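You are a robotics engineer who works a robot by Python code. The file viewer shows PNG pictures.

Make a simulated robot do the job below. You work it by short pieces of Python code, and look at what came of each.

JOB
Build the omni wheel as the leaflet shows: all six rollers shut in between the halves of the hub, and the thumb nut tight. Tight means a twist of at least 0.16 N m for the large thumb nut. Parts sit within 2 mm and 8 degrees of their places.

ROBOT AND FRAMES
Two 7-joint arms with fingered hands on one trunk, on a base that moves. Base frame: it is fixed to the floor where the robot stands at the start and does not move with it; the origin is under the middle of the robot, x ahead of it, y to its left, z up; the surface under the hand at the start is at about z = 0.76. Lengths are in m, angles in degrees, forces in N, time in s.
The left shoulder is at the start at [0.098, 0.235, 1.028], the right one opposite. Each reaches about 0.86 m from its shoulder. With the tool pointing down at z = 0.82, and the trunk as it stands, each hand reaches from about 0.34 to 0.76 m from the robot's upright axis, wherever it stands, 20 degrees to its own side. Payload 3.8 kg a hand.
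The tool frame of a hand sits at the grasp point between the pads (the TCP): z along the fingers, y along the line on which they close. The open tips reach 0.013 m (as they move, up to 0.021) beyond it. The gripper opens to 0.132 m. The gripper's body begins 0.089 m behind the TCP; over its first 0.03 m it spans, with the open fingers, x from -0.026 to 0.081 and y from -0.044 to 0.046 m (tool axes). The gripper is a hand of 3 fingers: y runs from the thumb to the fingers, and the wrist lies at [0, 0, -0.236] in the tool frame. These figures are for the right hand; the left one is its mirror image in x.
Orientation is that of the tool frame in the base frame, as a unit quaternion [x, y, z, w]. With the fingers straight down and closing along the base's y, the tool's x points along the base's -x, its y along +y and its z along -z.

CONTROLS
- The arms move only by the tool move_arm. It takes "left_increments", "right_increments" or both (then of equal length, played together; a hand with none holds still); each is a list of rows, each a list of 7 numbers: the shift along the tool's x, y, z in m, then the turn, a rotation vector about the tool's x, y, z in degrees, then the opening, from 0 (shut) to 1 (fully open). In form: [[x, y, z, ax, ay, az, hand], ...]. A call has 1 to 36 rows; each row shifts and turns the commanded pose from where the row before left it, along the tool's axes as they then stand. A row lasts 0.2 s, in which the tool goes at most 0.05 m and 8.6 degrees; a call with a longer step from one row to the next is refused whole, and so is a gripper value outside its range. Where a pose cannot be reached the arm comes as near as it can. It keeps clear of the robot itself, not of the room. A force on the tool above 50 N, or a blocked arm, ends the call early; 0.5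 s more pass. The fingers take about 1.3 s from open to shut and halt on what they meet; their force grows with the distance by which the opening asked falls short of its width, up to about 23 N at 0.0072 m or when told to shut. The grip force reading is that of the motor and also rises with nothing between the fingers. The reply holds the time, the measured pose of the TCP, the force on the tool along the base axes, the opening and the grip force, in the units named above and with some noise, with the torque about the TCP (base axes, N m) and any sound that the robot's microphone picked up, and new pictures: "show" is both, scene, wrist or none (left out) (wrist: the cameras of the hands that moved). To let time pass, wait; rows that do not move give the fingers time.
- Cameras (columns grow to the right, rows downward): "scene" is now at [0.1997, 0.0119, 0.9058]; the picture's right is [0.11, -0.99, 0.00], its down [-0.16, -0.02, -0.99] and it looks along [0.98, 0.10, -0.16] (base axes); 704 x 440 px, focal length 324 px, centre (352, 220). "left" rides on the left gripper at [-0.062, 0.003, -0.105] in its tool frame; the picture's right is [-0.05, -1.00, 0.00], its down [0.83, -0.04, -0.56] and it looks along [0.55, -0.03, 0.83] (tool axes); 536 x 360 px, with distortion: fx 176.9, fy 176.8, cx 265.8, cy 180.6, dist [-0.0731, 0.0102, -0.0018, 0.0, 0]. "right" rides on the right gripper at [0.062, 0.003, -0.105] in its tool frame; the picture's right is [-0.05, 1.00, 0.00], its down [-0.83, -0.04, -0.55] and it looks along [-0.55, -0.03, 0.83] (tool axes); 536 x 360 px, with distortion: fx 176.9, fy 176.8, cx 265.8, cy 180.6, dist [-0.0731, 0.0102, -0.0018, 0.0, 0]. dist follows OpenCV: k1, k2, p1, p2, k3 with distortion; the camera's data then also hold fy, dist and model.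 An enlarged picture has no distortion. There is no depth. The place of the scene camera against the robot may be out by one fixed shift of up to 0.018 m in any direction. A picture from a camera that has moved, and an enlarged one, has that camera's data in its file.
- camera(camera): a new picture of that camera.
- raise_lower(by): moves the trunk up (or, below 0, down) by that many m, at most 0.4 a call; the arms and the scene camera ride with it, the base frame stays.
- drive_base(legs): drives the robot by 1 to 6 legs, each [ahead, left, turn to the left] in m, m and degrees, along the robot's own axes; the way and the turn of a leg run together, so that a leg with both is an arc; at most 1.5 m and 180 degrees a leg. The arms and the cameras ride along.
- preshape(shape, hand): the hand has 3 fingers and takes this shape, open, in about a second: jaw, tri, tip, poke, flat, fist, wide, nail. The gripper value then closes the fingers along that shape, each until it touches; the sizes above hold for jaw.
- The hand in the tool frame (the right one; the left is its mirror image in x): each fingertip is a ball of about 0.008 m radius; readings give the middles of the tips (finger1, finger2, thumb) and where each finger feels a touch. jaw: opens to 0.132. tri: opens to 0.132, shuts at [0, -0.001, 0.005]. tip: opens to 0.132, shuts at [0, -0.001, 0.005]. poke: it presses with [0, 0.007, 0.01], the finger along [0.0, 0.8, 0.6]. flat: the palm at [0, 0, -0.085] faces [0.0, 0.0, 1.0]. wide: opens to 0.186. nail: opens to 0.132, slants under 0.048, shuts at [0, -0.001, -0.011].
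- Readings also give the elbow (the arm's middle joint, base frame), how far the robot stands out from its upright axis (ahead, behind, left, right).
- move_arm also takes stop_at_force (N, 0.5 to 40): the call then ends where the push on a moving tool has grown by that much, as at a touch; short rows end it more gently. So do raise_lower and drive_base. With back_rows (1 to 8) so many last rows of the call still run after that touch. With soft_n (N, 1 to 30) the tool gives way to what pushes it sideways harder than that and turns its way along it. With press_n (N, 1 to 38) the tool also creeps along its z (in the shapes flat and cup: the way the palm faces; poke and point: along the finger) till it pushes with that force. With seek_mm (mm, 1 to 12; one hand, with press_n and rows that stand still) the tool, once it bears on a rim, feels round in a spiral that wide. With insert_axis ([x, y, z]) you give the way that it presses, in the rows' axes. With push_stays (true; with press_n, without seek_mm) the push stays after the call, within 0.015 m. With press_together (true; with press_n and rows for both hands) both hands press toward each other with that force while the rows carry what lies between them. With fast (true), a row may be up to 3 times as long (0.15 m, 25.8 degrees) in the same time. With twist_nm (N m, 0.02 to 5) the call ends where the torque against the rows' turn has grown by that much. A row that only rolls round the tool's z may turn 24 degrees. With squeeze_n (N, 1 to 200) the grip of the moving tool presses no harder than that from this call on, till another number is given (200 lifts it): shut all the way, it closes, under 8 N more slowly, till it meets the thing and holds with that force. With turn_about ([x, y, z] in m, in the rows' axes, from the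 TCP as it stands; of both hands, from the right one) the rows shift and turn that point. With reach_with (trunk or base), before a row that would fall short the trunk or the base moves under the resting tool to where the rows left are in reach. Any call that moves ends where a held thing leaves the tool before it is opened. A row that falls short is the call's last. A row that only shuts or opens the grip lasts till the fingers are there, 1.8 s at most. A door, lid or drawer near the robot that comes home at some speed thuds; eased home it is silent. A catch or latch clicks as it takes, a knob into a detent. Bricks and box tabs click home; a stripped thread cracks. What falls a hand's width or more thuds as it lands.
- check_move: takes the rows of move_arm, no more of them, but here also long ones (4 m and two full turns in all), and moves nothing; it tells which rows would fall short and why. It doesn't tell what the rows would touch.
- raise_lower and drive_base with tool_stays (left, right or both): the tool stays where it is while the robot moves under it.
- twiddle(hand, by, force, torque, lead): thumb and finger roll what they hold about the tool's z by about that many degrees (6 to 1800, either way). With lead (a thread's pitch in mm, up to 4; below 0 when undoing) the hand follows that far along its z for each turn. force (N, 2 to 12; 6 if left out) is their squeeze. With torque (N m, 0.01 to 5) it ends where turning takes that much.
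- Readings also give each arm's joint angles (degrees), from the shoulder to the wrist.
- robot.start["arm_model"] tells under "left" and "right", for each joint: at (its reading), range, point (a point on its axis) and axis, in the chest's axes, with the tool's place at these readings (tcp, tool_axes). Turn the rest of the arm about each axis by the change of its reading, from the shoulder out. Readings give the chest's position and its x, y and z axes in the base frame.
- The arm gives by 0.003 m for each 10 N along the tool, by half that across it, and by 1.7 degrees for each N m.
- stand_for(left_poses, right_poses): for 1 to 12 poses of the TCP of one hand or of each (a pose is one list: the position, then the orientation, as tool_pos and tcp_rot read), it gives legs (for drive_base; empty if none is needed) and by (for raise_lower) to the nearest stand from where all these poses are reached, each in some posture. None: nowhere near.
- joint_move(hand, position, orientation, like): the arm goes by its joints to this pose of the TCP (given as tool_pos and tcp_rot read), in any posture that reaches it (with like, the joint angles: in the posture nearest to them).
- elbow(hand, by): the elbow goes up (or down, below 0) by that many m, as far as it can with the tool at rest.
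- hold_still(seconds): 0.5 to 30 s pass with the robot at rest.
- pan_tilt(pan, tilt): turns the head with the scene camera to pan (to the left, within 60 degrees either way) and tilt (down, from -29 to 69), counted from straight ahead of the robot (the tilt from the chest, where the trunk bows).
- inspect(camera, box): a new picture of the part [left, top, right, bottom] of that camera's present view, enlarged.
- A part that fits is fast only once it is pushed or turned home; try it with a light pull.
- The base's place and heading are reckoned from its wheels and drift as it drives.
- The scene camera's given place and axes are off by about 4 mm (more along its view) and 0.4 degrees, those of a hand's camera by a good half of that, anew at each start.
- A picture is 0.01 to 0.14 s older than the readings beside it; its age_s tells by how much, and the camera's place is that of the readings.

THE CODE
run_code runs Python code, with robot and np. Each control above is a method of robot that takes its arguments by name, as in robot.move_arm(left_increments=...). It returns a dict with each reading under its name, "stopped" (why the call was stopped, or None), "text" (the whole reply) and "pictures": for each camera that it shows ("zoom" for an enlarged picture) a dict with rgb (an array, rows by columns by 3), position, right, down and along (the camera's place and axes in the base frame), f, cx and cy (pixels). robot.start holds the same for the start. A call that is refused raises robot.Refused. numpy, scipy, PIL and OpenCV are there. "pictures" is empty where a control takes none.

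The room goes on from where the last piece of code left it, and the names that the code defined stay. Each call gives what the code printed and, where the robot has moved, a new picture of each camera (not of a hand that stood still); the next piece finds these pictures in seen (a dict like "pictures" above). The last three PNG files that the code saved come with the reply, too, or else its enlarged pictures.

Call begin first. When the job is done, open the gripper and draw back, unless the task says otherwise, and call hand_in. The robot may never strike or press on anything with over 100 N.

Request:
begin()

```text
The code runs in /workdir/runs/start0.
time_s: 0.0
left_tool_pos: [0.4626, 0.1871, 0.9647]
left_tcp_rot: [0.0, 1.0, 0.001, 0.0]
left_ft_force: [0.8, 0.1, -0.1]
left_moment: [0.01, -0.02, 0.01]
left_width: 0.1321
left_grip_force: 0.0
left_shape: jaw
left_fingertips: [[-0.0119, 0.074, 0.0047], [0.0125, 0.0736, 0.0054], [0.0008, -0.0745, 0.0043]]
left_joint angles: [111.0, 67.9, -43.5, 109.5, -75.1, 115.2, -18.4]
left_elbow: [0.3502, 0.4314, 1.0672]
right_tool_pos: [0.3413, -0.1455, 1.0557]
right_tcp_rot: [0.001, 1.0, 0.0, 0.0]
right_ft_force: [-0.3, 0.8, -1.0]
right_moment: [0.01, -0.02, 0.02]
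right_width: 0.132
right_grip_force: 0.0
right_shape: jaw
right_fingertips: [[0.0115, 0.0736, 0.0053], [-0.0119, 0.075, 0.0047], [0.0005, -0.075, 0.0032]]
right_joint angles: [131.5, 67.5, -44.5, 119.2, 129.6, -115.2, 5.6]
right_elbow: [0.343, -0.4074, 1.149]
trunk travel left (down, up): [-0.325, 0.157]
robot x, y, heading: [0.0011, 0.0012, 0.1]
stands out: [0.551, 0.283, 0.505, 0.483]
chest position: [0.0516, 0.0007, 1.0241]
chest axes: [[0.8578, 0.0, -0.514], [0.0, 1.0, 0.0], [0.514, 0.0, 0.8578]]
head pan, tilt: [6.1, 9.2]
at 0 s; pictures: scene, right, left
```

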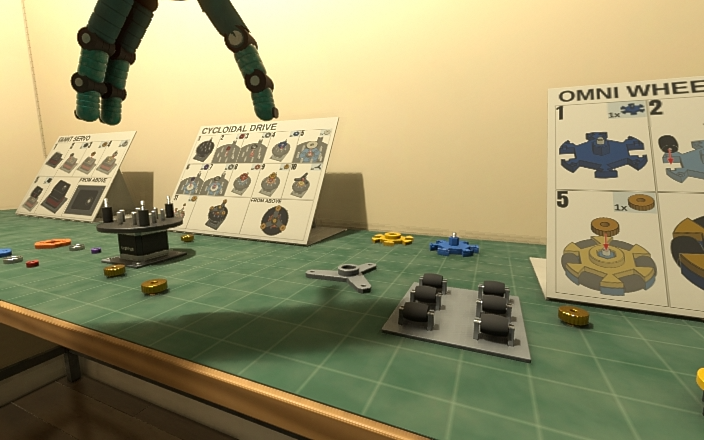

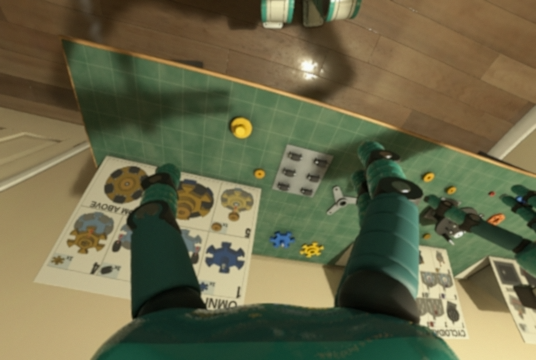

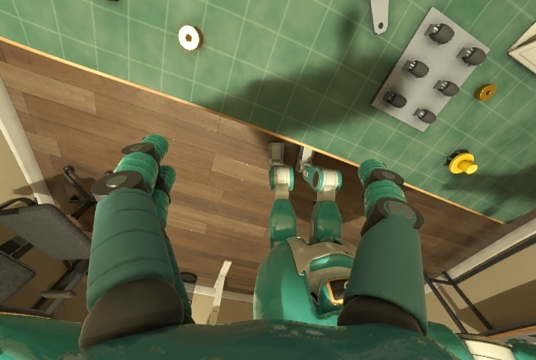

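```python
r=robot.pan_tilt(pan=-30,tilt=12)
print(r['text'])
print(robot.start.keys())
print(robot.start['arm_model'])
print({k:v for k,v in r['pictures']['scene'].items() if k!='rgb'})
```

```text
time_s: 1.4
left_tool_pos: [0.4626, 0.1871, 0.9647]
left_tcp_rot: [0.0, 1.0, 0.001, 0.0]
left_ft_force: [-0.2, -0.1, -0.5]
left_moment: [-0.05, 0.0, -0.02]
left_width: 0.1321
left_grip_force: 0.1
left_shape: jaw
left_fingertips: [[-0.0119, 0.074, 0.0047], [0.0125, 0.0736, 0.0054], [0.0008, -0.0745, 0.0043]]
left_joint angles: [111.0, 67.9, -43.5, 109.5, -75.1, 115.2, -18.4]
left_elbow: [0.3502, 0.4314, 1.0672]
right_tool_pos: [0.3413, -0.1455, 1.0557]
right_tcp_rot: [0.001, 1.0, 0.0, 0.0]
right_ft_force: [0.4, 0.4, 0.5]
right_moment: [0.01, 0.0, -0.01]
right_width: 0.132
right_grip_force: 0.0
right_shape: jaw
right_fingertips: [[0.0115, 0.0736, 0.0053], [-0.0119, 0.075, 0.0047], [0.0005, -0.075, 0.0032]]
right_joint angles: [131.5, 67.5, -44.5, 119.2, 129.6, -115.2, 5.6]
right_elbow: [0.343, -0.4074, 1.149]
trunk travel left (down, up): [-0.325, 0.157]
robot x, y, heading: [0.0011, 0.0012, 0.1]
stands out: [0.551, 0.283, 0.505, 0.483]
chest position: [0.0516, 0.0007, 1.0241]
chest axes: [[0.8578, 0.0, -0.5141], [0.0, 1.0, 0.0], [0.5141, 0.0, 0.8578]]
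head pan, tilt: [-29.9, 12.0]
dict_keys(['stopped', 'text', 'time_s', 'left_tool_pos', 'left_tcp_rot', 'left_ft_force', 'left_moment', 'left_width', 'left_grip_force', 'left_shape', 'left_fingertips', 'left_joint angles', 'left_elbow', 'right_tool_pos', 'right_tcp_rot', 'right_ft_force', 'right_moment', 'right_width', 'right_grip_force', 'right_shape', 'right_fingertips', 'right_joint angles', 'right_elbow', 'trunk travel left (down, up)', 'robot x, y, heading', 'stands out', 'chest position', 'chest axes', 'head pan, tilt', 'pictures', 'arm_model'])
{'left': {'at': [110.98, 67.9, -43.49, 109.49, -75.07, 115.16, -18.42], 'range': [[-66.0, 170.0], [-23.0, 147.0], [-147.0, 147.0], [2.0, 144.0], [-164.0, 164.0], [-115.0, 115.0], [-172.0, 172.0]], 'point': [[0.02, 0.1739, 0.0], [0.039, 0.2347, 0.0265], [0.0962, 0.2998, 0.0695], [0.2367, 0.4316, 0.1907], [0.2581, 0.3619, 0.2588], [0.2635, 0.1882, 0.3624], [0.2918, 0.1881, 0.3152]], 'axis': [[0.0, -0.9553, -0.2955], [-0.358, -0.2759, 0.892], [-0.5913, -0.6724, -0.4453], [0.7706, -0.3084, -0.5577], [-0.0268, 0.8587, -0.5118], [0.8138, 0.316, 0.4877], [-0.5141, 0.0001, 0.8578]], 'slides': [False, False, False, False, False, False, False], 'tcp': [0.385, 0.1881, 0.1597], 'tool_axes': [[-0.8578, 0.0, -0.5141], [0.0, 1.0, -0.0001], [0.5141, -0.0001, -0.8578]]}, 'right': {'at': [131.49, 67.45, -44.5, 119.17, 129.56, -115.17, 5.6], 'range': [[-66.0, 170.0], [-23.0, 147.0], [-147.0, 147.0], [2.0, 144.0], [-164.0, 164.0], [-115.0, 115.0], [-172.0, 172.0]], 'point': [[0.02, -0.1739, 0.0], [0.0353, -0.2329, 0.0324], [0.0816, -0.2918, 0.0935], [0.1876, -0.409, 0.2574], [0.1711, -0.329, 0.3145], [0.1117, -0.1467, 0.3793], [0.14, -0.1466, 0.3321]], 'axis': [[0.0, -0.9553, 0.2955], [0.6624, -0.2214, -0.7157], [0.4789, -0.6095, 0.6318], [-0.8752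, -0.3878, 0.2892], [-0.2934, 0.9008, 0.3201], [0.8539, 0.0964, 0.5113], [0.5137, 0.0001, -0.858]], 'slides': [False, False, False, False, False, False, False], 'tcp': [0.2331, -0.1466, 0.1765], 'tool_axes': [[-0.858, 0.0011, -0.5137], [0.0009, 1.0, 0.0007], [0.5137, 0.0001, -0.858]]}}
{'position': array([ 0.1856, -0.0558,  0.9004]), 'right': array([-0.4983, -0.867 ,  0.    ]), 'down': array([-0.18  ,  0.1034, -0.9782]), 'along': array([ 0.8481, -0.4875, -0.2076]), 'f': 324.2, 'cx': 352.0, 'cy': 220.0, 'age_s': 0.109}
at 1 s; pictures: scene
```

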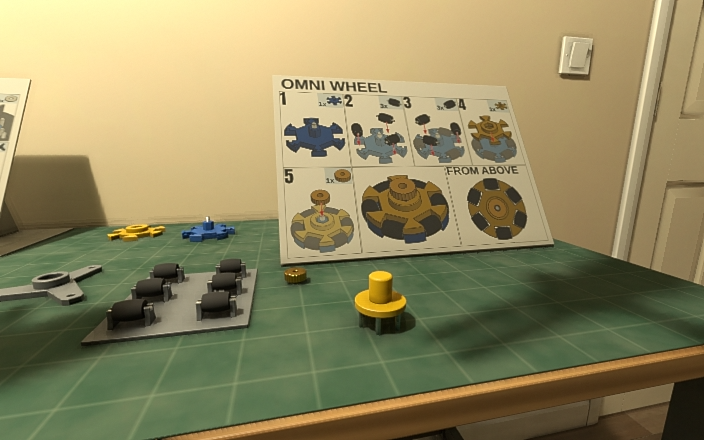

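```python
from PIL import Image
def save(p,name,scale=1):
    im=Image.fromarray(np.asarray(p['rgb']).astype(np.uint8))
    if scale!=1: im=im.resize((int(im.width*scale),int(im.height*scale)),Image.LANCZOS)
    im.save(name)
for i,b in enumerate([[275,85,410,170],[395,85,530,170],[275,160,455,265]]):
    r=robot.inspect(camera='scene',box=b)
    p=r['pictures']['zoom']
    print(p['rgb'].shape)
    save(p,f'z{i}.png')
```

```text
(440, 704, 3)
(440, 704, 3)
(440, 704, 3)
at 1 s; pictures: z0.png, z1.png, z2.png
```

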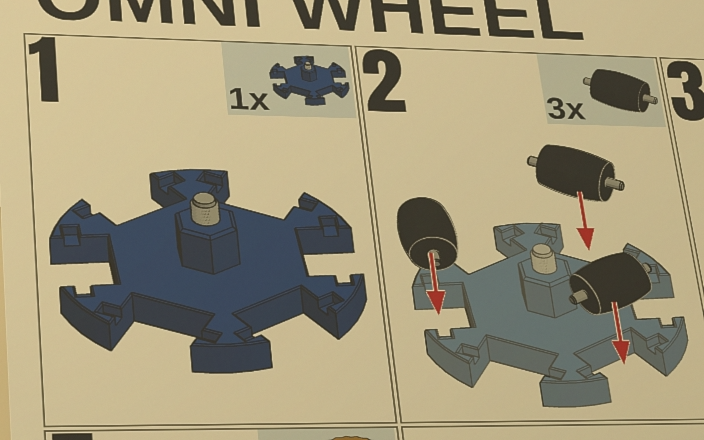

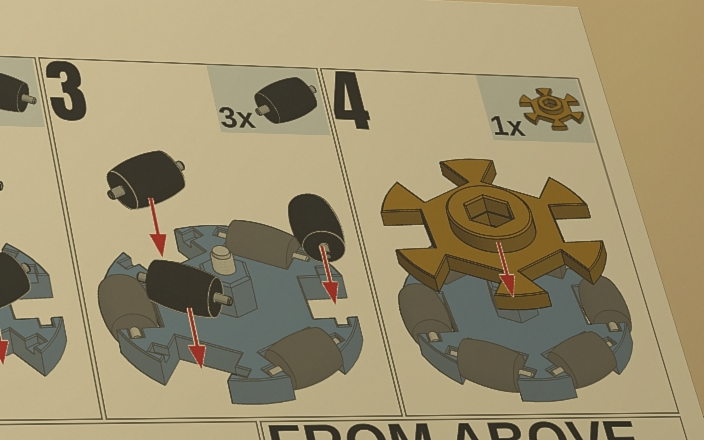

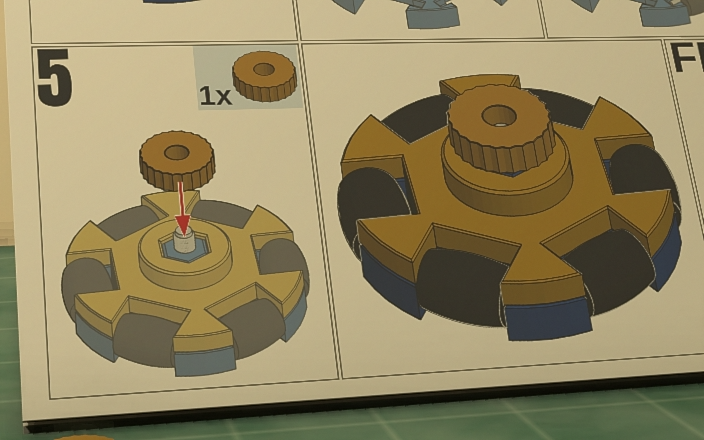

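```python
for i,b in enumerate([[440,160,560,250],[90,200,250,260],[70,245,320,350]]):
    r=robot.inspect(camera='scene',box=b)
    p=r['pictures']['zoom']
    print(p['rgb'].shape,{k:v for k,v in p.items() if k!='rgb'})
    save(p,f'z{i}.png')
```

```text
(440, 704, 3) {'position': array([ 0.1856, -0.0558,  0.9004]), 'right': array([-0.4983, -0.867 ,  0.    ]), 'down': array([-0.18  ,  0.1034, -0.9782]), 'along': array([ 0.8481, -0.4875, -0.2076]), 'f': 1584.7, 'cx': -371.6, 'cy': 293.3, 'age_s': 0.109}
(440, 704, 3) {'position': array([ 0.1856, -0.0558,  0.9004]), 'right': array([-0.4983, -0.867 ,  0.    ]), 'down': array([-0.18  ,  0.1034, -0.9782]), 'along': array([ 0.8481, -0.4875, -0.2076]), 'f': 1426.3, 'cx': 1152.8, 'cy': 176.0, 'age_s': 0.109}
(440, 704, 3) {'position': array([ 0.1856, -0.0558,  0.9004]), 'right': array([-0.4983, -0.867 ,  0.    ]), 'down': array([-0.18  ,  0.1034, -0.9782]), 'along': array([ 0.8481, -0.4875, -0.2076]), 'f': 912.8, 'cx': 794.1, 'cy': 1.8, 'age_s': 0.109}
at 1 s; pictures: z0.png, z1.png, z2.png
```

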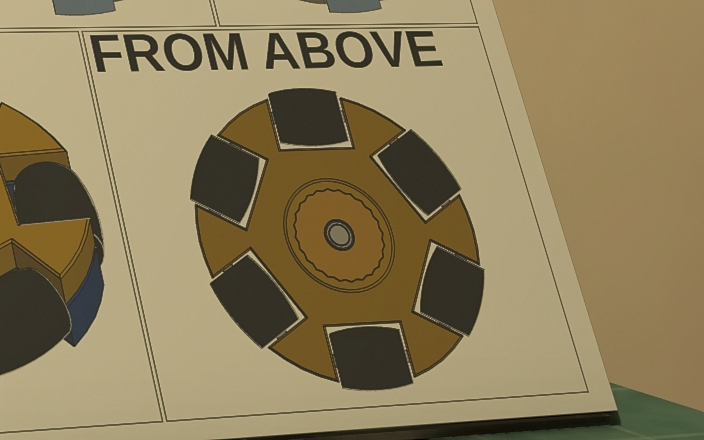

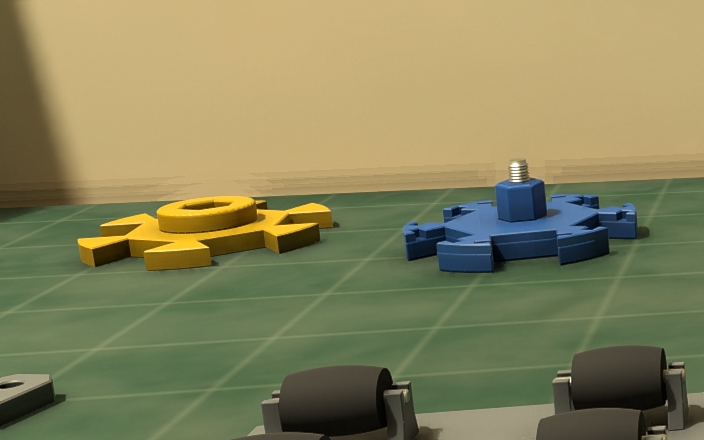

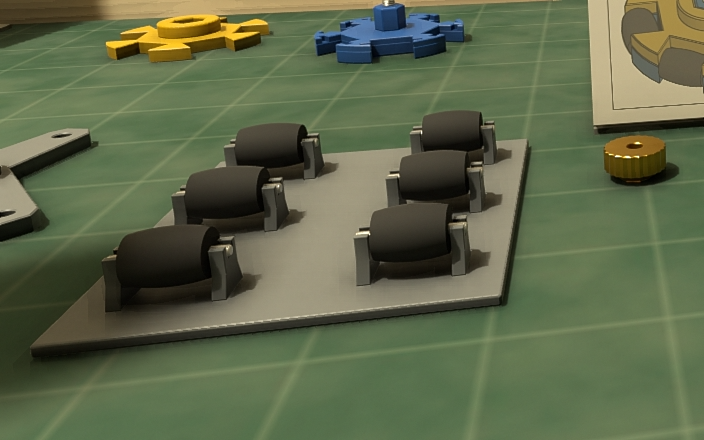

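```python
import cv2
from scipy.spatial.transform import Rotation as R
def ray(p,u,v):
    if 'dist' in p and p.get('dist') is not None:
        K=np.array([[p['f'],0,p['cx']],[0,p.get('fy',p['f']),p['cy']],[0,0,1]])
        xy=cv2.undistortPointsIter(np.array([[[u,v]]],float),K,np.array(p['dist'],float),None,None,(cv2.TERM_CRITERIA_COUNT|cv2.TERM_CRITERIA_EPS,100,1e-9))[0,0]
    else:
        xy=np.array([(u-p['cx'])/p['f'],(v-p['cy'])/p.get('fy',p['f'])])
    d=np.array(p['along'])+xy[0]*np.array(p['right'])+xy[1]*np.array(p['down'])
    return np.array(p['position']),d/np.linalg.norm(d)
def onz(p,u,v,z):
    o,d=ray(p,u,v); return o+d*(z-o[2])/d[2]
def proj(p,P):
    P=np.atleast_2d(np.array(P,float))-np.array(p['position'])
    c=np.stack([P@np.array(p['right']),P@np.array(p['down']),P@np.array(p['along'])],1)
    x=c[:,0]/c[:,2];y=c[:,1]/c[:,2]
    if p.get('dist') is not None:
        k1,k2,p1,p2,k3=p['dist'];r2=x*x+y*y;s=1+k1*r2+k2*r2**2+k3*r2**3
        x,y=x*s+2*p1*x*y+p2*(r2+2*x*x),y*s+p1*(r2+2*y*y)+2*p2*x*y
    return np.stack([p['cx']+p['f']*x,p['cy']+p.get('fy',p['f'])*y],1)
def tri(obs):
    A=np.zeros((3,3));b=np.zeros(3)
    for p,u,v in obs:
        o,d=ray(p,u,v);M=np.eye(3)-np.outer(d,d);A+=M;b+=M@o
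    X=np.linalg.solve(A,b)
    return X,[np.round(proj(p,X)[0]-[u,v],1) for p,u,v in obs]
np.set_printoptions(precision=4,suppress=True)
s=robot.camera(camera='scene')['pictures']['scene']
S0=robot.start['pictures']
print(S0.keys(), {k:v for k,v in S0['right'].items() if k!='rgb'})
for n,(u,v),(u2,v2) in [('blue',(208,232),(283,240)),('yellow',(136,233),(312,249)),('nut',(294,272),(259,174)),('knob',(380,277),(240,128)),]:
    print(n,onz(s,u,v,0.77),onz(S0['right'],u2,v2,0.77),tri([(s,u,v),(S0['right'],u2,v2)]))
for n,(u,v) in dict(t1=(83,343),t2=(249,325),t3=(258,270),e1=(150,440),e2=(704,345),lf1=(280,264),lf2=(553,245),back1=(0,232),back2=(270,222)).items():
    print(n,onz(s,u,v,0.76))
```

```text
dict_keys(['scene', 'right', 'left']) {'position': array([ 0.2796, -0.1425,  1.1625]), 'right': array([0.0522, 0.9986, 0.0005]), 'down': array([ 0.8306, -0.0437,  0.5553]), 'along': array([ 0.5545, -0.0286, -0.8316]), 'f': 176.9, 'cx': 265.8, 'cy': 180.6, 'fy': 176.8, 'dist': array([-0.0731,  0.0102, -0.0018,  0.    ,  0.    ]), 'model': 'radial', 'age_s': 0.12}
blue [ 0.754  -0.1085  0.77  ] [ 0.7935 -0.1091  0.77  ] (array([ 0.8068, -0.1108,  0.7587]), [array([-1.6, -0.3]), array([-0.7, -0.2])])
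yellow [ 0.8052 -0.006   0.77  ] [ 0.8535 -0.0018  0.77  ] (array([0.8725, 0.0011, 0.7564]), [array([-1.2, -0.2]), array([-0.5, -0.1])])
nut [ 0.5106 -0.1688  0.77  ] [ 0.5197 -0.1726  0.77  ] (array([ 0.5227, -0.173 ,  0.7651]), [array([ 0., -0.]), array([-0.,  0.])])
knob [ 0.4513 -0.2428  0.77  ] [ 0.3969 -0.2063  0.77  ] (array([ 0.3886, -0.2003,  0.8003]), [array([1.7, 0.1]), array([0.6, 0.3])])
t1 [0.4751 0.01   0.76  ]
t2 [ 0.4394 -0.1036  0.76  ]
t3 [ 0.5635 -0.142   0.76  ]
e1 [ 0.3526 -0.036   0.76  ]
e2 [ 0.2427 -0.3893  0.76  ]
lf1 [ 0.571  -0.1717  0.76  ]
lf2 [ 0.4462 -0.5603  0.76  ]
back1 [0.9817 0.2078 0.76  ]
back2 [ 0.8251 -0.2316  0.76  ]
at 1 s; pictures: none, as the robot has not moved
```

```python
def qdown(yaw,tilt=0):
    # yaw: rotation about base z from default; tilt>0: fingers lean ahead (about base y after yaw)
    return (R.from_euler('z',yaw,degrees=True)*R.from_euler('y',-tilt,degrees=True)*R.from_quat([0,1,0,0]))
for h,P in [('right',[0.81,-0.11,0.77]),('right',[0.87,0.0,0.77]),('left',[0.87,0,0.77]),('left',[0.81,-0.11,0.77])]:
    r=robot.stand_for(**{h+'_poses':[P+list(qdown(0).as_quat())]})
    print(h,P,r['text'])
r=robot.inspect(camera='left',box=[180,110,450,330]); save(r['pictures']['zoom'],'z0.png')
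r=robot.inspect(camera='right',box=[220,110,370,270]); save(r['pictures']['zoom'],'z1.png')
r=robot.inspect(camera='left',box=[360,0,520,190]); save(r['pictures']['zoom'],'z2.png')
```

```text
right [0.81, -0.11, 0.77] legs: [[0.225, 0.075, 0.0]]
by: 0.0
right [0.87, 0.0, 0.77] legs: [[0.3, 0.15, 0.0]]
by: 0.0
left [0.87, 0, 0.77] legs: [[0.225, -0.075, 0.0], [0.0, 0.0, -15.0]]
by: 0.0
left [0.81, -0.11, 0.77] legs: [[0.225, -0.075, 0.0], [0.0, 0.0, -15.0]]
by: 0.0
at 1 s; pictures: scene, z0.png, z1.png, z2.png
```

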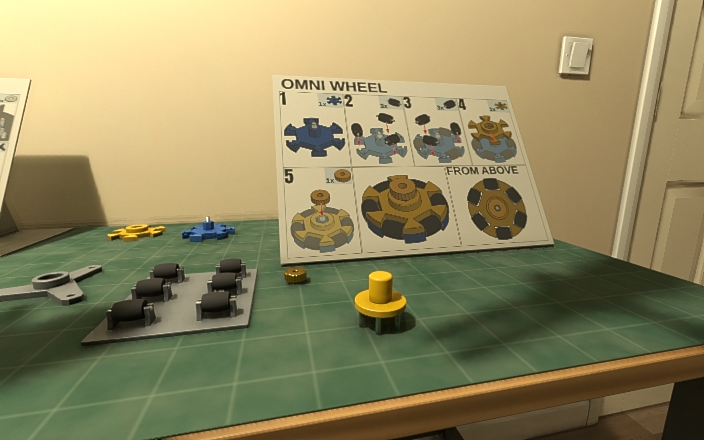

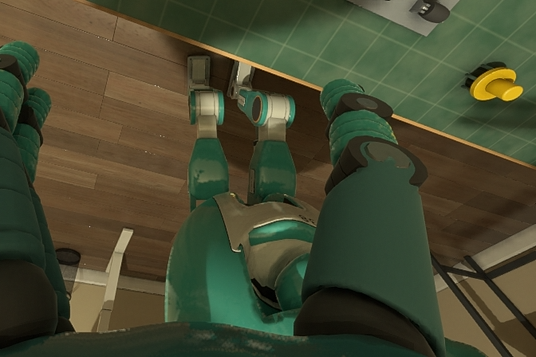

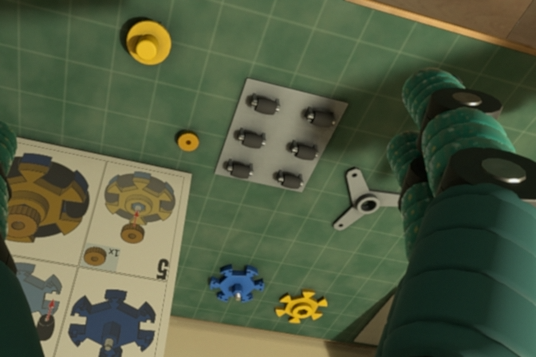

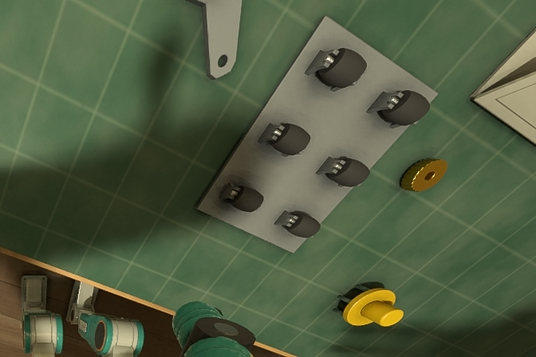

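```python
ST={'r':robot.start}
GR={'left':1.0,'right':1.0}
def upd(r):
    if 'right_tool_pos' in r: ST['r']=r
    return r
def pose(h):
    r=ST['r']; return np.array(r[h+'_tool_pos'],float),R.from_quat(r[h+'_tcp_rot'])
def mkrows(p0,R0,p1,R1,g,step=0.03,astep=7.0,nmin=1,g0=None):
    p1=np.array(p1,float)
    rv=(R0.inv()*R1).as_rotvec()
    n=max(nmin,int(np.ceil(np.linalg.norm(p1-p0)/step-1e-9)),int(np.ceil(np.degrees(np.linalg.norm(rv))/astep-1e-9)))
    rows=[];Rc=R0
    for i in range(n):
        d=Rc.inv().apply((p1-p0)/n)
        gi=g if g0 is None else g0+(g-g0)*(i+1)/n
        rows.append([*map(float,d),*map(float,np.degrees(rv/n)),float(gi)])
        Rc=Rc*R.from_rotvec(rv/n)
    return rows
def brief(r,h):
    p,Q=pose(h)
    z=Q.apply([0,0,1]);y=Q.apply([0,1,0])
    print(h,'t',r.get('time_s'),'pos',p,'z',np.round(z,3),'yaw(y)',round(float(np.degrees(np.arctan2(y[1],y[0]))-90),1),'F',r[h+'_ft_force'],'M',r[h+'_moment'],'w',r[h+'_width'],'gf',r[h+'_grip_force'],'stop:',r['stopped'])
    for l in r['text'].split('\n'):
        k=l.split(':')[0]
        if not (k in ('time_s','trunk travel left (down, up)','robot x, y, heading','stands out','chest position','chest axes','head pan, tilt') or any(k==hh+'_'+s for hh in('left','right') for s in('tool_pos','tcp_rot','ft_force','moment','width','grip_force','shape','fingertips','joint angles','elbow'))):
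            print('   >>',l)
def goto(h,p1=None,R1=None,g=None,step=0.03,astep=7.0,nmin=1,quiet=False,**kw):
    p0,R0=pose(h)
    if p1 is None:p1=p0
    if R1 is None:R1=R0
    if g is None:g=GR[h]
    GR[h]=g
    rows=mkrows(p0,R0,p1,R1,g,step,astep,nmin)
    for i in range(0,len(rows),36):
        r=upd(robot.move_arm(**{h+'_increments':rows[i:i+36]},**kw))
        if r['stopped']:break
    if not quiet or r['stopped']: brief(r,h)
    return r
def chk(h,p1,R1):
    p0,R0=pose(h)
    rows=mkrows(p0,R0,p1,R1,GR[h],0.1,20)
    r=robot.check_move(**{h+'_increments':rows}); print(r['text']); return r
def cam(h):
    r=robot.camera(camera=h); return r['pictures'][h]
def zoom(h,box,name=None):
    p=robot.inspect(camera=h,box=[float(b) for b in box])['pictures']['zoom']
    if name: save(p,name)
    return p
def zoomat(h,P,half=45,name=None,base=None):
    b=base if base is not None else cam(h)
    u,v=proj(b,P)[0]; H,W=b['rgb'].shape[:2]
    hv=half*H/W
    u=min(max(u,half),W-half);v=min(max(v,hv),H-hv)
    return zoom(h,[u-half,v-hv,u+half,v+hv],name)
upd(robot.hold_still(seconds=0.5))
chk('right',[0.50,-0.08,0.87],qdown(-17))
```

```text
every row is in reach
right fingertips at the last pose, as now bent (base frame): [[0.51, -0.007, 0.866], [0.533, -0.014, 0.866], [0.479, -0.153, 0.867]]
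at 2 s; pictures: scene
```

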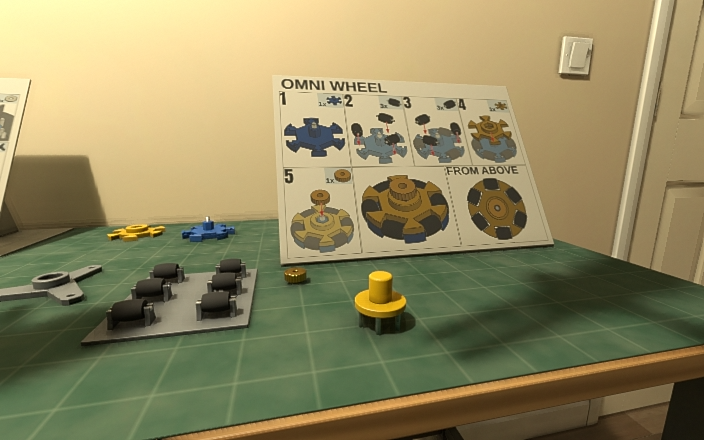

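```python
r=goto('right',[0.50,-0.07,0.86],qdown(-17))
print(r['right_joint angles'],r['right_elbow'],r['chest position'])
A1=cam('right')
```

```text
right t 4.2 pos [ 0.5    -0.0704  0.8613] z [ 0.001 -0.006 -1.   ] yaw(y) -16.9 F [0.9, -1.0, 0.4] M [0.01, 0.0, -0.04] w 0.132 gf 0.1 stop: None
   >> right joints allow a turn about the tool's z of: [170.0, -170.0]
[121.8, 53.7, -73.8, 101.4, 99.0, -92.7, 2.2] [0.3951, -0.349, 1.0797] [0.0516, 0.0008, 1.024]
at 4 s; pictures: scene, right
```

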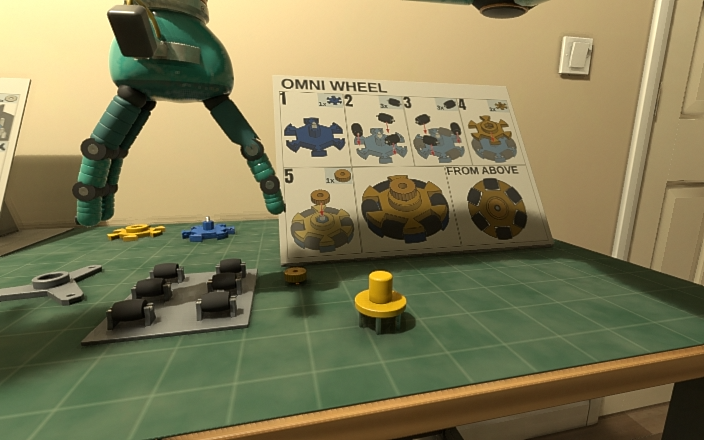

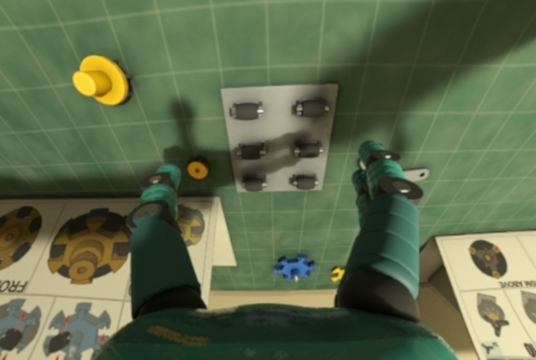

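```python
Z1=zoom('right',[215,80,350,171],'z0.png')
Z2=zoom('right',[180,130,270,190.4],'z1.png')
Z3=zoom('right',[262,238,352,298.4],'z2.png')
print({k:v for k,v in Z1.items() if k!='rgb'})
```

```text
{'position': array([ 0.4419, -0.0496,  0.9656]), 'right': array([ 0.339 ,  0.9408, -0.0045]), 'down': array([ 0.783 , -0.2795,  0.5556]), 'along': array([ 0.5215, -0.1918, -0.8314]), 'f': 667.3, 'cx': 201.3, 'cy': 393.6, 'age_s': 0.132}
at 4 s; pictures: z0.png, z1.png, z2.png
```

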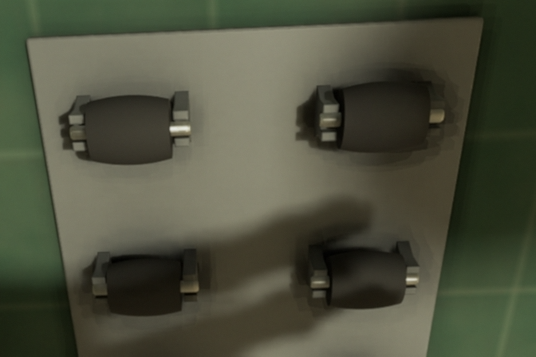

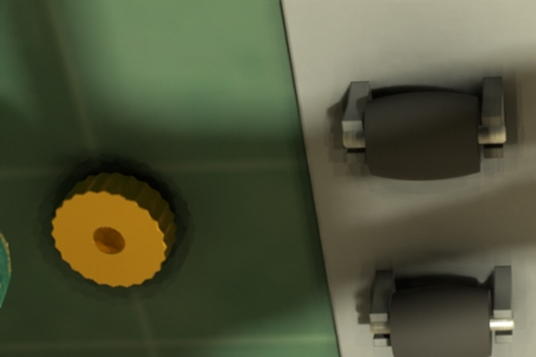

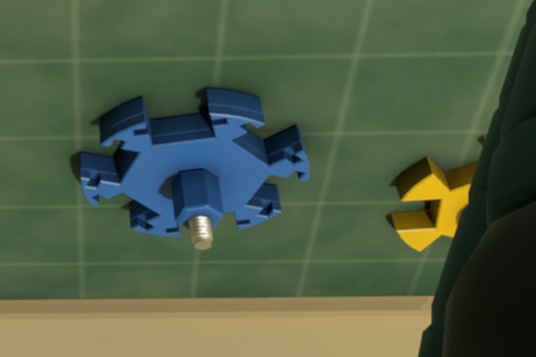

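```python
s0=S0['scene']
def uw(P): 
    a=np.radians(17); return np.round([np.cos(a)*P[0]-np.sin(a)*P[1],np.sin(a)*P[0]+np.cos(a)*P[1],P[2]],3)
for n,(u,v) in dict(cy_bl=(168,234),cy_br=(307,245),cy_back=(346,231),base=(140,262),nutA=(154,293),nutB=(114,276),nutC=(187,241),grey=(348,278),om_bl=(547,299),om_back=(530,259),wall=(450,236),servo=(100,224),edge1=(0,302),edge2=(400,427)).items():
    P=onz(s0,u,v,0.75);print(n,P,uw(P))
X,e=tri([(A1,198,169.5),(s,294,270),(S0['right'],259,174)]);print('nut',X,e,uw(X))
X,e=tri([(A1,221,88.5),(s,249,325)]);print('tray',X,e,uw(X))
X,e=tri([(A1,339,83.5),(s,83,343)]);print('tray',X,e,uw(X))
X,e=tri([(A1,237,192),(s,258,270)]);print('tray',X,e,uw(X))
X,e=tri([(Z3,202,243),(s,208,217)]);print('stud top',X,e,uw(X))
```

```text
cy_bl [0.9022 0.5251 0.75  ] [0.709 0.766 0.75 ]
cy_br [0.829  0.1709 0.75  ] [0.743 0.406 0.75 ]
cy_back [0.9833 0.1102 0.75  ] [0.908 0.393 0.75 ]
base [0.6819 0.4188 0.75  ] [0.53 0.6  0.75]
nutA [0.5586 0.3003 0.75  ] [0.446 0.45  0.75 ]
nutB [0.6125 0.4036 0.75  ] [0.468 0.565 0.75 ]
nutC [0.8373 0.4355 0.75  ] [0.673 0.661 0.75 ]
grey [0.64   0.0645 0.75  ] [0.593 0.249 0.75 ]
om_bl [ 0.5909 -0.1817  0.75  ] [ 0.618 -0.001  0.75 ]
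om_back [ 0.7696 -0.2359  0.75  ] [ 0.805 -0.001  0.75 ]
wall [ 0.9496 -0.135   0.75  ] [0.948 0.149 0.75 ]
servo [1.0107 0.8047 0.75  ] [0.731 1.065 0.75 ]
edge1 [0.5138 0.4604 0.75  ] [0.357 0.59  0.75 ]
edge2 [0.3762 0.0013 0.75  ] [0.359 0.111 0.75 ]
nut [ 0.52   -0.1724  0.7686] [array([0.1, 0.4]), array([ 0.2, -0.1]), array([ 0.1, -0.2])] [ 0.548 -0.013  0.769]
tray [ 0.445  -0.1038  0.7567] [array([-0.8,  0.3]), array([-1.1,  0.5])] [0.456 0.031 0.757]
tray [0.4824 0.0144 0.7572] [array([-2.7,  1. ]), array([-4.7,  0.2])] [0.457 0.155 0.757]
tray [ 0.5793 -0.1459  0.7542] [array([ 0.2, -0.1]), array([ 0.2, -0.1])] [0.597 0.03  0.754]
stud top [ 0.8128 -0.1167  0.7842] [array([ 1. , -0.5]), array([ 0.2, -0.1])] [0.811 0.126 0.784]
at 4 s; pictures: none, as the robot has not moved
```

```python
r=goto('right',[0.42,-0.14,0.94],qdown(0))
r=goto('left',[0.42,0.20,0.96],qdown(0))
r=upd(robot.drive_base(legs=[[0,0,-17],[0,0.22,0],[0.12,0,0]]))
print(r['text'])
```

```text
right t 5.6 pos [ 0.4226 -0.1397  0.94  ] z [ 0.004  0.01  -1.   ] yaw(y) -0.1 F [0.1, -0.6, -0.7] M [-0.01, 0.02, 0.01] w 0.132 gf 0.1 stop: None
   >> right joints allow a turn about the tool's z of: [190.0, -160.0]
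left t 6.5 pos [0.4203 0.2017 0.9592] z [ 0.002  0.002 -1.   ] yaw(y) 0.0 F [-0.3, 1.4, -0.7] M [-0.01, 0.01, 0.02] w 0.1321 gf 0.1 stop: None
   >> left joints allow a turn about the tool's z of: [160.0, -190.0]
time_s: 11.2
left_tool_pos: [0.6381, 0.2409, 0.9585]
left_tcp_rot: [0.15, 0.989, 0.0, -0.001]
left_ft_force: [0.9, -0.7, -0.5]
left_moment: [-0.03, 0.03, 0.02]
left_width: 0.1321
left_grip_force: 0.0
left_shape: jaw
left_fingertips: [[-0.0119, 0.074, 0.0047], [0.0125, 0.0736, 0.0054], [0.0008, -0.0745, 0.0043]]
left_joint angles: [114.6, 77.1, -49.2, 119.4, -68.1, 108.2, -15.7]
left_elbow: [0.6175, 0.5164, 1.0929]
right_tool_pos: [0.5375, -0.0877, 0.9404]
right_tcp_rot: [0.152, 0.988, 0.005, 0.001]
right_ft_force: [0.7, 0.1, 0.0]
right_moment: [0.02, 0.03, -0.01]
right_width: 0.132
right_grip_force: 0.1
right_shape: jaw
right_fingertips: [[0.0115, 0.0736, 0.0053], [-0.0119, 0.075, 0.0047], [0.0005, -0.075, 0.0032]]
right_joint angles: [125.7, 70.7, -65.1, 119.5, 111.6, -98.4, -9.6]
right_elbow: [0.3782, -0.3389, 1.1172]
trunk travel left (down, up): [-0.325, 0.157]
robot x, y, heading: [0.1795, 0.1717, -17.2]
stands out: [0.509, 0.283, 0.532, 0.491]
chest position: [0.226, 0.1573, 1.0244]
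chest axes: [[0.8188, -0.2539, -0.515], [0.2962, 0.9551, 0.0], [0.4918, -0.1525, 0.8572]]
head pan, tilt: [-29.9, 12.0]
at 11 s; pictures: scene, right, left
```

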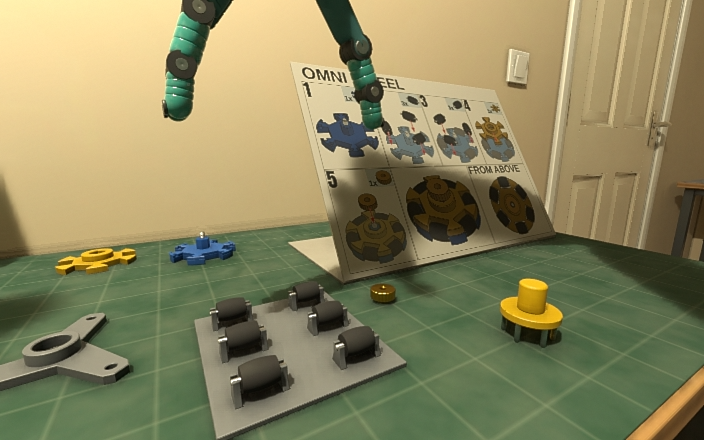

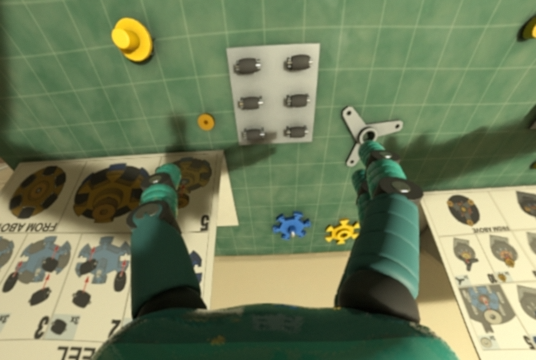

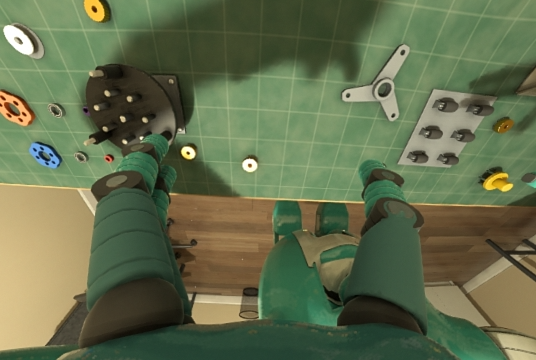

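```python
TH=-17.0
RW=R.from_euler('z',TH,degrees=True)
def B(u,w,z): return RW.apply([u,w,z])
def U(P): return RW.inv().apply(P)
def Q(yaw=0,tilt=0,roll=0):
    # table-frame orientation
    return RW*R.from_euler('z',yaw,degrees=True)*R.from_euler('y',-tilt,degrees=True)*R.from_euler('x',roll,degrees=True)*R.from_quat([0,1,0,0])
def shot(h):
    r=robot.camera(camera=h)
    p=dict(r['pictures'][h])
    if h+'_tool_pos' in r: upd(r)
    p['tp'],p['tR']=pose(h) if h!='scene' else (None,None)
    return p
r=robot.camera(camera='right'); print(r.keys()); print(r['text'])
CAL={'right':[],'left':[]}
for (u,w,z,yaw,tilt) in [(0.56,0.14,0.88,0,0),(0.58,0.15,0.86,45,0),(0.58,0.15,0.87,90,0),(0.60,0.17,0.85,0,-20),(0.56,0.15,0.86,-45,0),(0.56,0.15,0.87,-90,0),(0.56,0.15,0.86,-130,0),(0.58,0.15,0.84,0,0)]:
    r=goto('right',B(u,w,z),Q(yaw,tilt))
    upd(robot.hold_still(seconds=0.5))
    print(pose('right')[0]-B(u,w,z), np.degrees((pose('right')[1]*Q(yaw,tilt).inv()).as_rotvec()), ST['r']['right_joint angles'])
    CAL['right'].append(shot('right'))
```

```text
dict_keys(['stopped', 'text', 'taken', 'pictures'])
taken
right t 12.4 pos [ 0.5749 -0.0286  0.8785] z [-0.    -0.002 -1.   ] yaw(y) -17.1 F [1.1, -0.1, 0.3] M [0.0, 0.05, -0.03] w 0.132 gf 0.0 stop: None
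   >> right joints allow a turn about the tool's z of: [180.0, -170.0]
[-0.0018  0.001  -0.0013] [ 0.      0.     -0.0219] [122.2, 57.2, -70.0, 114.3, 102.2, -94.0, -4.8]
right t 14.6 pos [ 0.6004 -0.026   0.8598] z [ 0.001 -0.006 -1.   ] yaw(y) 27.9 F [0.0, 0.6, -0.5] M [-0.02, -0.04, 0.02] w 0.132 gf 0.1 stop: None
   >> right joints allow a turn about the tool's z of: [230.0, -120.0]
[ 0.0018  0.     -0.0001] [-0.3335 -0.0831 -0.2332] [118.3, 53.5, -69.0, 109.4, 97.6, -94.9, -52.1]
right t 16.8 pos [ 0.5971 -0.0278  0.8694] z [ 0.002  0.004 -1.   ] yaw(y) 73.2 F [0.1, 0.8, 0.1] M [0.03, 0.02, 0.0] w 0.132 gf 0.0 stop: None
   >> right joints allow a turn about the tool's z of: [270.0, -70.0]
[-0.0013 -0.0016 -0.0006] [ 0.1603 -0.024   0.1668] [117.8, 53.6, -66.1, 109.3, 98.3, -96.9, -97.3]
right t 20.4 pos [ 0.6232 -0.0117  0.8506] z [-0.332  0.097 -0.938] yaw(y) -16.9 F [0.5, -0.5, 0.2] M [0.01, 0.02, -0.01] w 0.132 gf 0.0 stop: None
   >> right joints allow a turn about the tool's z of: [220.0, -150.0]
[-0.0004  0.0013  0.0005] [-0.1146  0.1606  0.3229] [122.2, 44.4, -76.0, 82.9, 114.7, -99.9, -22.9]
right t 22.9 pos [ 0.5802 -0.0204  0.8605] z [ 0.002  0.008 -1.   ] yaw(y) -62.4 F [0.0, -0.6, 0.4] M [0.03, 0.0, -0.02] w 0.132 gf 0.1 stop: None
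   >> right joints allow a turn about the tool's z of: [150.0, -210.0]
[ 0.0007 -0.0001  0.0003] [ 0.4521 -0.1379 -0.1635] [127.4, 56.8, -79.8, 113.9, 103.0, -86.0, 39.8]
right t 25.1 pos [ 0.5789 -0.0205  0.8705] z [-0.002 -0.001 -1.   ] yaw(y) -107.4 F [0.4, -0.1, 0.1] M [-0.02, 0.03, -0.02] w 0.132 gf 0.0 stop: None
   >> right joints allow a turn about the tool's z of: [90.0, -260.0]
[-0.0004 -0.0002  0.0005] [-0.0682  0.0921 -0.2459] [130.9, 57.0, -82.6, 113.5, 105.4, -85.0, 84.2]
right t 27.1 pos [ 0.5796 -0.0199  0.8585] z [-0.004  0.001 -1.   ] yaw(y) -146.8 F [-0.3, 0.1, -0.2] M [-0.02, 0.05, 0.01] w 0.132 gf 0.0 stop: None
   >> right joints allow a turn about the tool's z of: [50.0, -300.0]
[ 0.0001  0.0005 -0.0013] [0.0448 0.2523 0.2448] [131.0, 56.7, -85.9, 113.8, 104.6, -82.0, 123.4]
right t 31.7 pos [ 0.5985 -0.0254  0.8405] z [ 0.002 -0.002 -1.   ] yaw(y) -17.1 F [0.0, 0.4, -0.8] M [0.0, -0.03, -0.01] w 0.132 gf 0.0 stop: None
   >> right joints allow a turn about the tool's z of: [180.0, -160.0]
[0.0001 0.0008 0.0006] [-0.1472 -0.2097 -0.2485] [122.1, 54.7, -78.7, 110.3, 98.3, -86.6, -7.6]
at 32 s; pictures: scene, right
```

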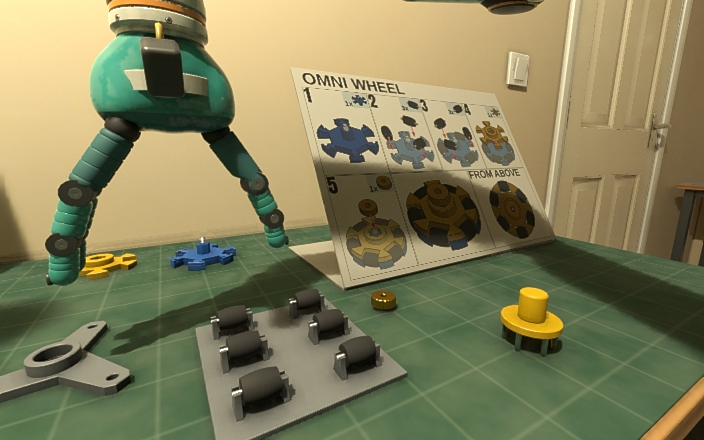

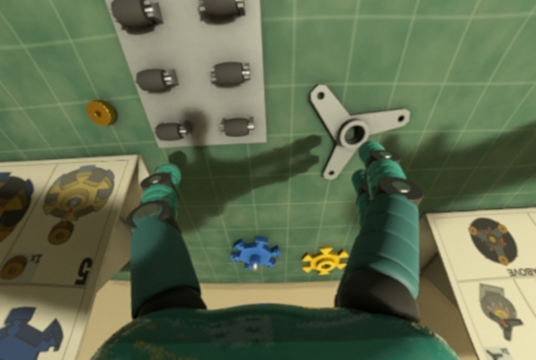

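```python
def ortho(p,u0,u1,w0,w1,z,res=0.001):
    us=np.arange(u1,u0,-res); ws=np.arange(w1,w0,-res)
    UU,WW=np.meshgrid(us,ws,indexing='ij')
    P=RW.apply(np.stack([UU.ravel(),WW.ravel(),np.full(UU.size,z)],1))
    uv=proj(p,P); dep=(P-p['position'])@p['along']
    uv[dep<0.02]=-1
    m=uv.reshape(*UU.shape,2).astype(np.float32)
    return cv2.remap(np.asarray(p['rgb']).astype(np.uint8),m[...,0],m[...,1],cv2.INTER_CUBIC)
ims=[ortho(CAL['right'][i],0.35,0.9,-0.1,0.4,0.752) for i in (0,2,3,5)]
Image.fromarray(np.vstack([np.hstack(ims[:2]),np.hstack(ims[2:])])).save('z0.png')
for p in CAL['right']:
    print(p['tR'].inv().apply(p['position']-p['tp']),p['tR'].inv().apply(p['along']))
```

```text
[ 0.0616  0.0025 -0.1037] [-0.5538 -0.0299  0.8321]
[ 0.0631  0.0034 -0.1053] [-0.5552 -0.0293  0.8312]
[ 0.0609  0.0023 -0.1048] [-0.5571 -0.0295  0.8299]
[ 0.0613  0.0028 -0.106 ] [-0.5529 -0.0296  0.8327]
[ 0.0616  0.0024 -0.1037] [-0.5548 -0.0297  0.8314]
[ 0.0617  0.0034 -0.1028] [-0.554  -0.0275  0.832 ]
[ 0.0606  0.0027 -0.1055] [-0.5549 -0.0251  0.8315]
[ 0.0615  0.0014 -0.1041] [-0.5551 -0.0293  0.8313]
at 32 s; pictures: z0.png
```

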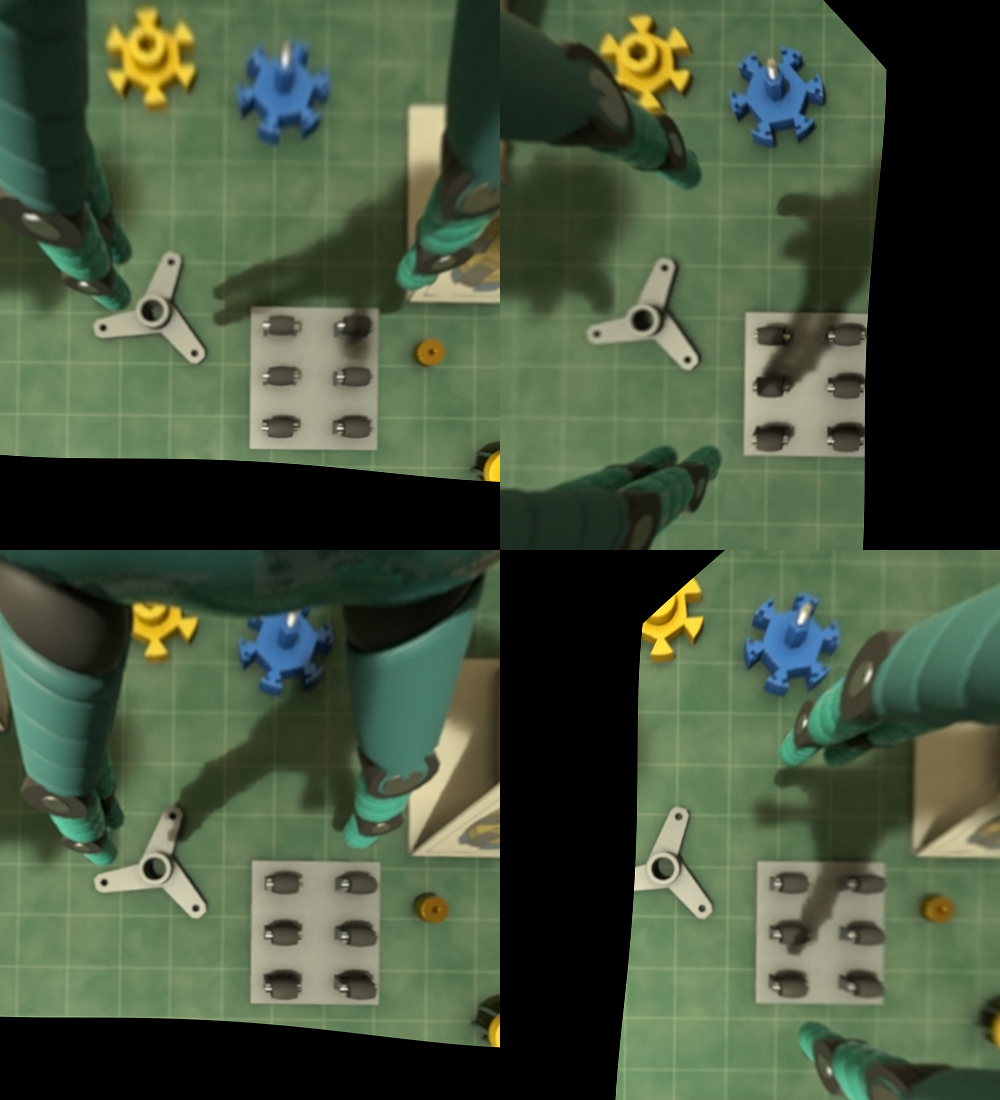

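```python
for i in range(8):
    r=upd(robot.hold_still(seconds=0.5)); p=cam('right');p2=cam('right'); s_=cam('scene')
    tp,tR=pose('right')
    print(r['time_s'],tp,r['right_tcp_rot'],p['position'],p2['position'],p['along'],tR.inv().apply(p['position']-tp),r['chest position'],s_['position'],r['robot x, y, heading'])
```

```text
32.7 [ 0.5986 -0.0253  0.8407] [0.151, 0.989, -0.001, 0.002] [ 0.5399 -0.0054  0.9445] [ 0.5399 -0.0054  0.9445] [ 0.5246 -0.195  -0.8288] [ 0.0615  0.0013 -0.1041] [0.224, 0.1557, 1.0311] [0.3375 0.0633 0.9071] [0.1799, 0.1716, -17.2]
33.2 [ 0.5986 -0.0253  0.8407] [0.151, 0.989, -0.001, 0.002] [ 0.5399 -0.0054  0.9444] [ 0.5399 -0.0054  0.9444] [ 0.5246 -0.1951 -0.8288] [ 0.0615  0.0013 -0.104 ] [0.224, 0.1557, 1.0311] [0.3375 0.0633 0.9071] [0.1799, 0.1716, -17.2]
33.7 [ 0.5986 -0.0253  0.8406] [0.151, 0.989, -0.001, 0.002] [ 0.5399 -0.0054  0.9444] [ 0.5399 -0.0054  0.9444] [ 0.5245 -0.195  -0.8288] [ 0.0615  0.0013 -0.1041] [0.224, 0.1557, 1.0311] [0.3375 0.0633 0.9071] [0.1799, 0.1716, -17.2]
34.2 [ 0.5986 -0.0253  0.8406] [0.151, 0.989, -0.001, 0.002] [ 0.5399 -0.0054  0.9444] [ 0.5399 -0.0054  0.9444] [ 0.5245 -0.195  -0.8288] [ 0.0615  0.0013 -0.1041] [0.224, 0.1557, 1.0311] [0.3375 0.0633 0.9071] [0.1799, 0.1716, -17.2]
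34.7 [ 0.5986 -0.0253  0.8406] [0.151, 0.989, -0.001, 0.002] [ 0.5399 -0.0054  0.9444] [ 0.5399 -0.0054  0.9444] [ 0.5245 -0.195  -0.8288] [ 0.0615  0.0013 -0.1041] [0.224, 0.1557, 1.0311] [0.3375 0.0633 0.9071] [0.1799, 0.1716, -17.2]
35.2 [ 0.5986 -0.0253  0.8406] [0.151, 0.989, -0.001, 0.002] [ 0.5399 -0.0054  0.9444] [ 0.5399 -0.0054  0.9444] [ 0.5246 -0.195  -0.8288] [ 0.0615  0.0013 -0.1041] [0.224, 0.1557, 1.0311] [0.3375 0.0633 0.9071] [0.1799, 0.1716, -17.2]
35.7 [ 0.5986 -0.0253  0.8406] [0.151, 0.989, -0.001, 0.002] [ 0.5399 -0.0054  0.9444] [ 0.5399 -0.0054  0.9444] [ 0.5246 -0.195  -0.8288] [ 0.0615  0.0013 -0.1041] [0.224, 0.1557, 1.0311] [0.3375 0.0633 0.9071] [0.1799, 0.1716, -17.2]
36.2 [ 0.5986 -0.0253  0.8406] [0.151, 0.989, -0.001, 0.002] [ 0.5399 -0.0054  0.9444] [ 0.5399 -0.0054  0.9444] [ 0.5245 -0.195  -0.8288] [ 0.0615  0.0013 -0.1041] [0.224, 0.1557, 1.0311] [0.3375 0.0633 0.9071] [0.1799, 0.1716, -17.2]
at 36 s; pictures: scene
```

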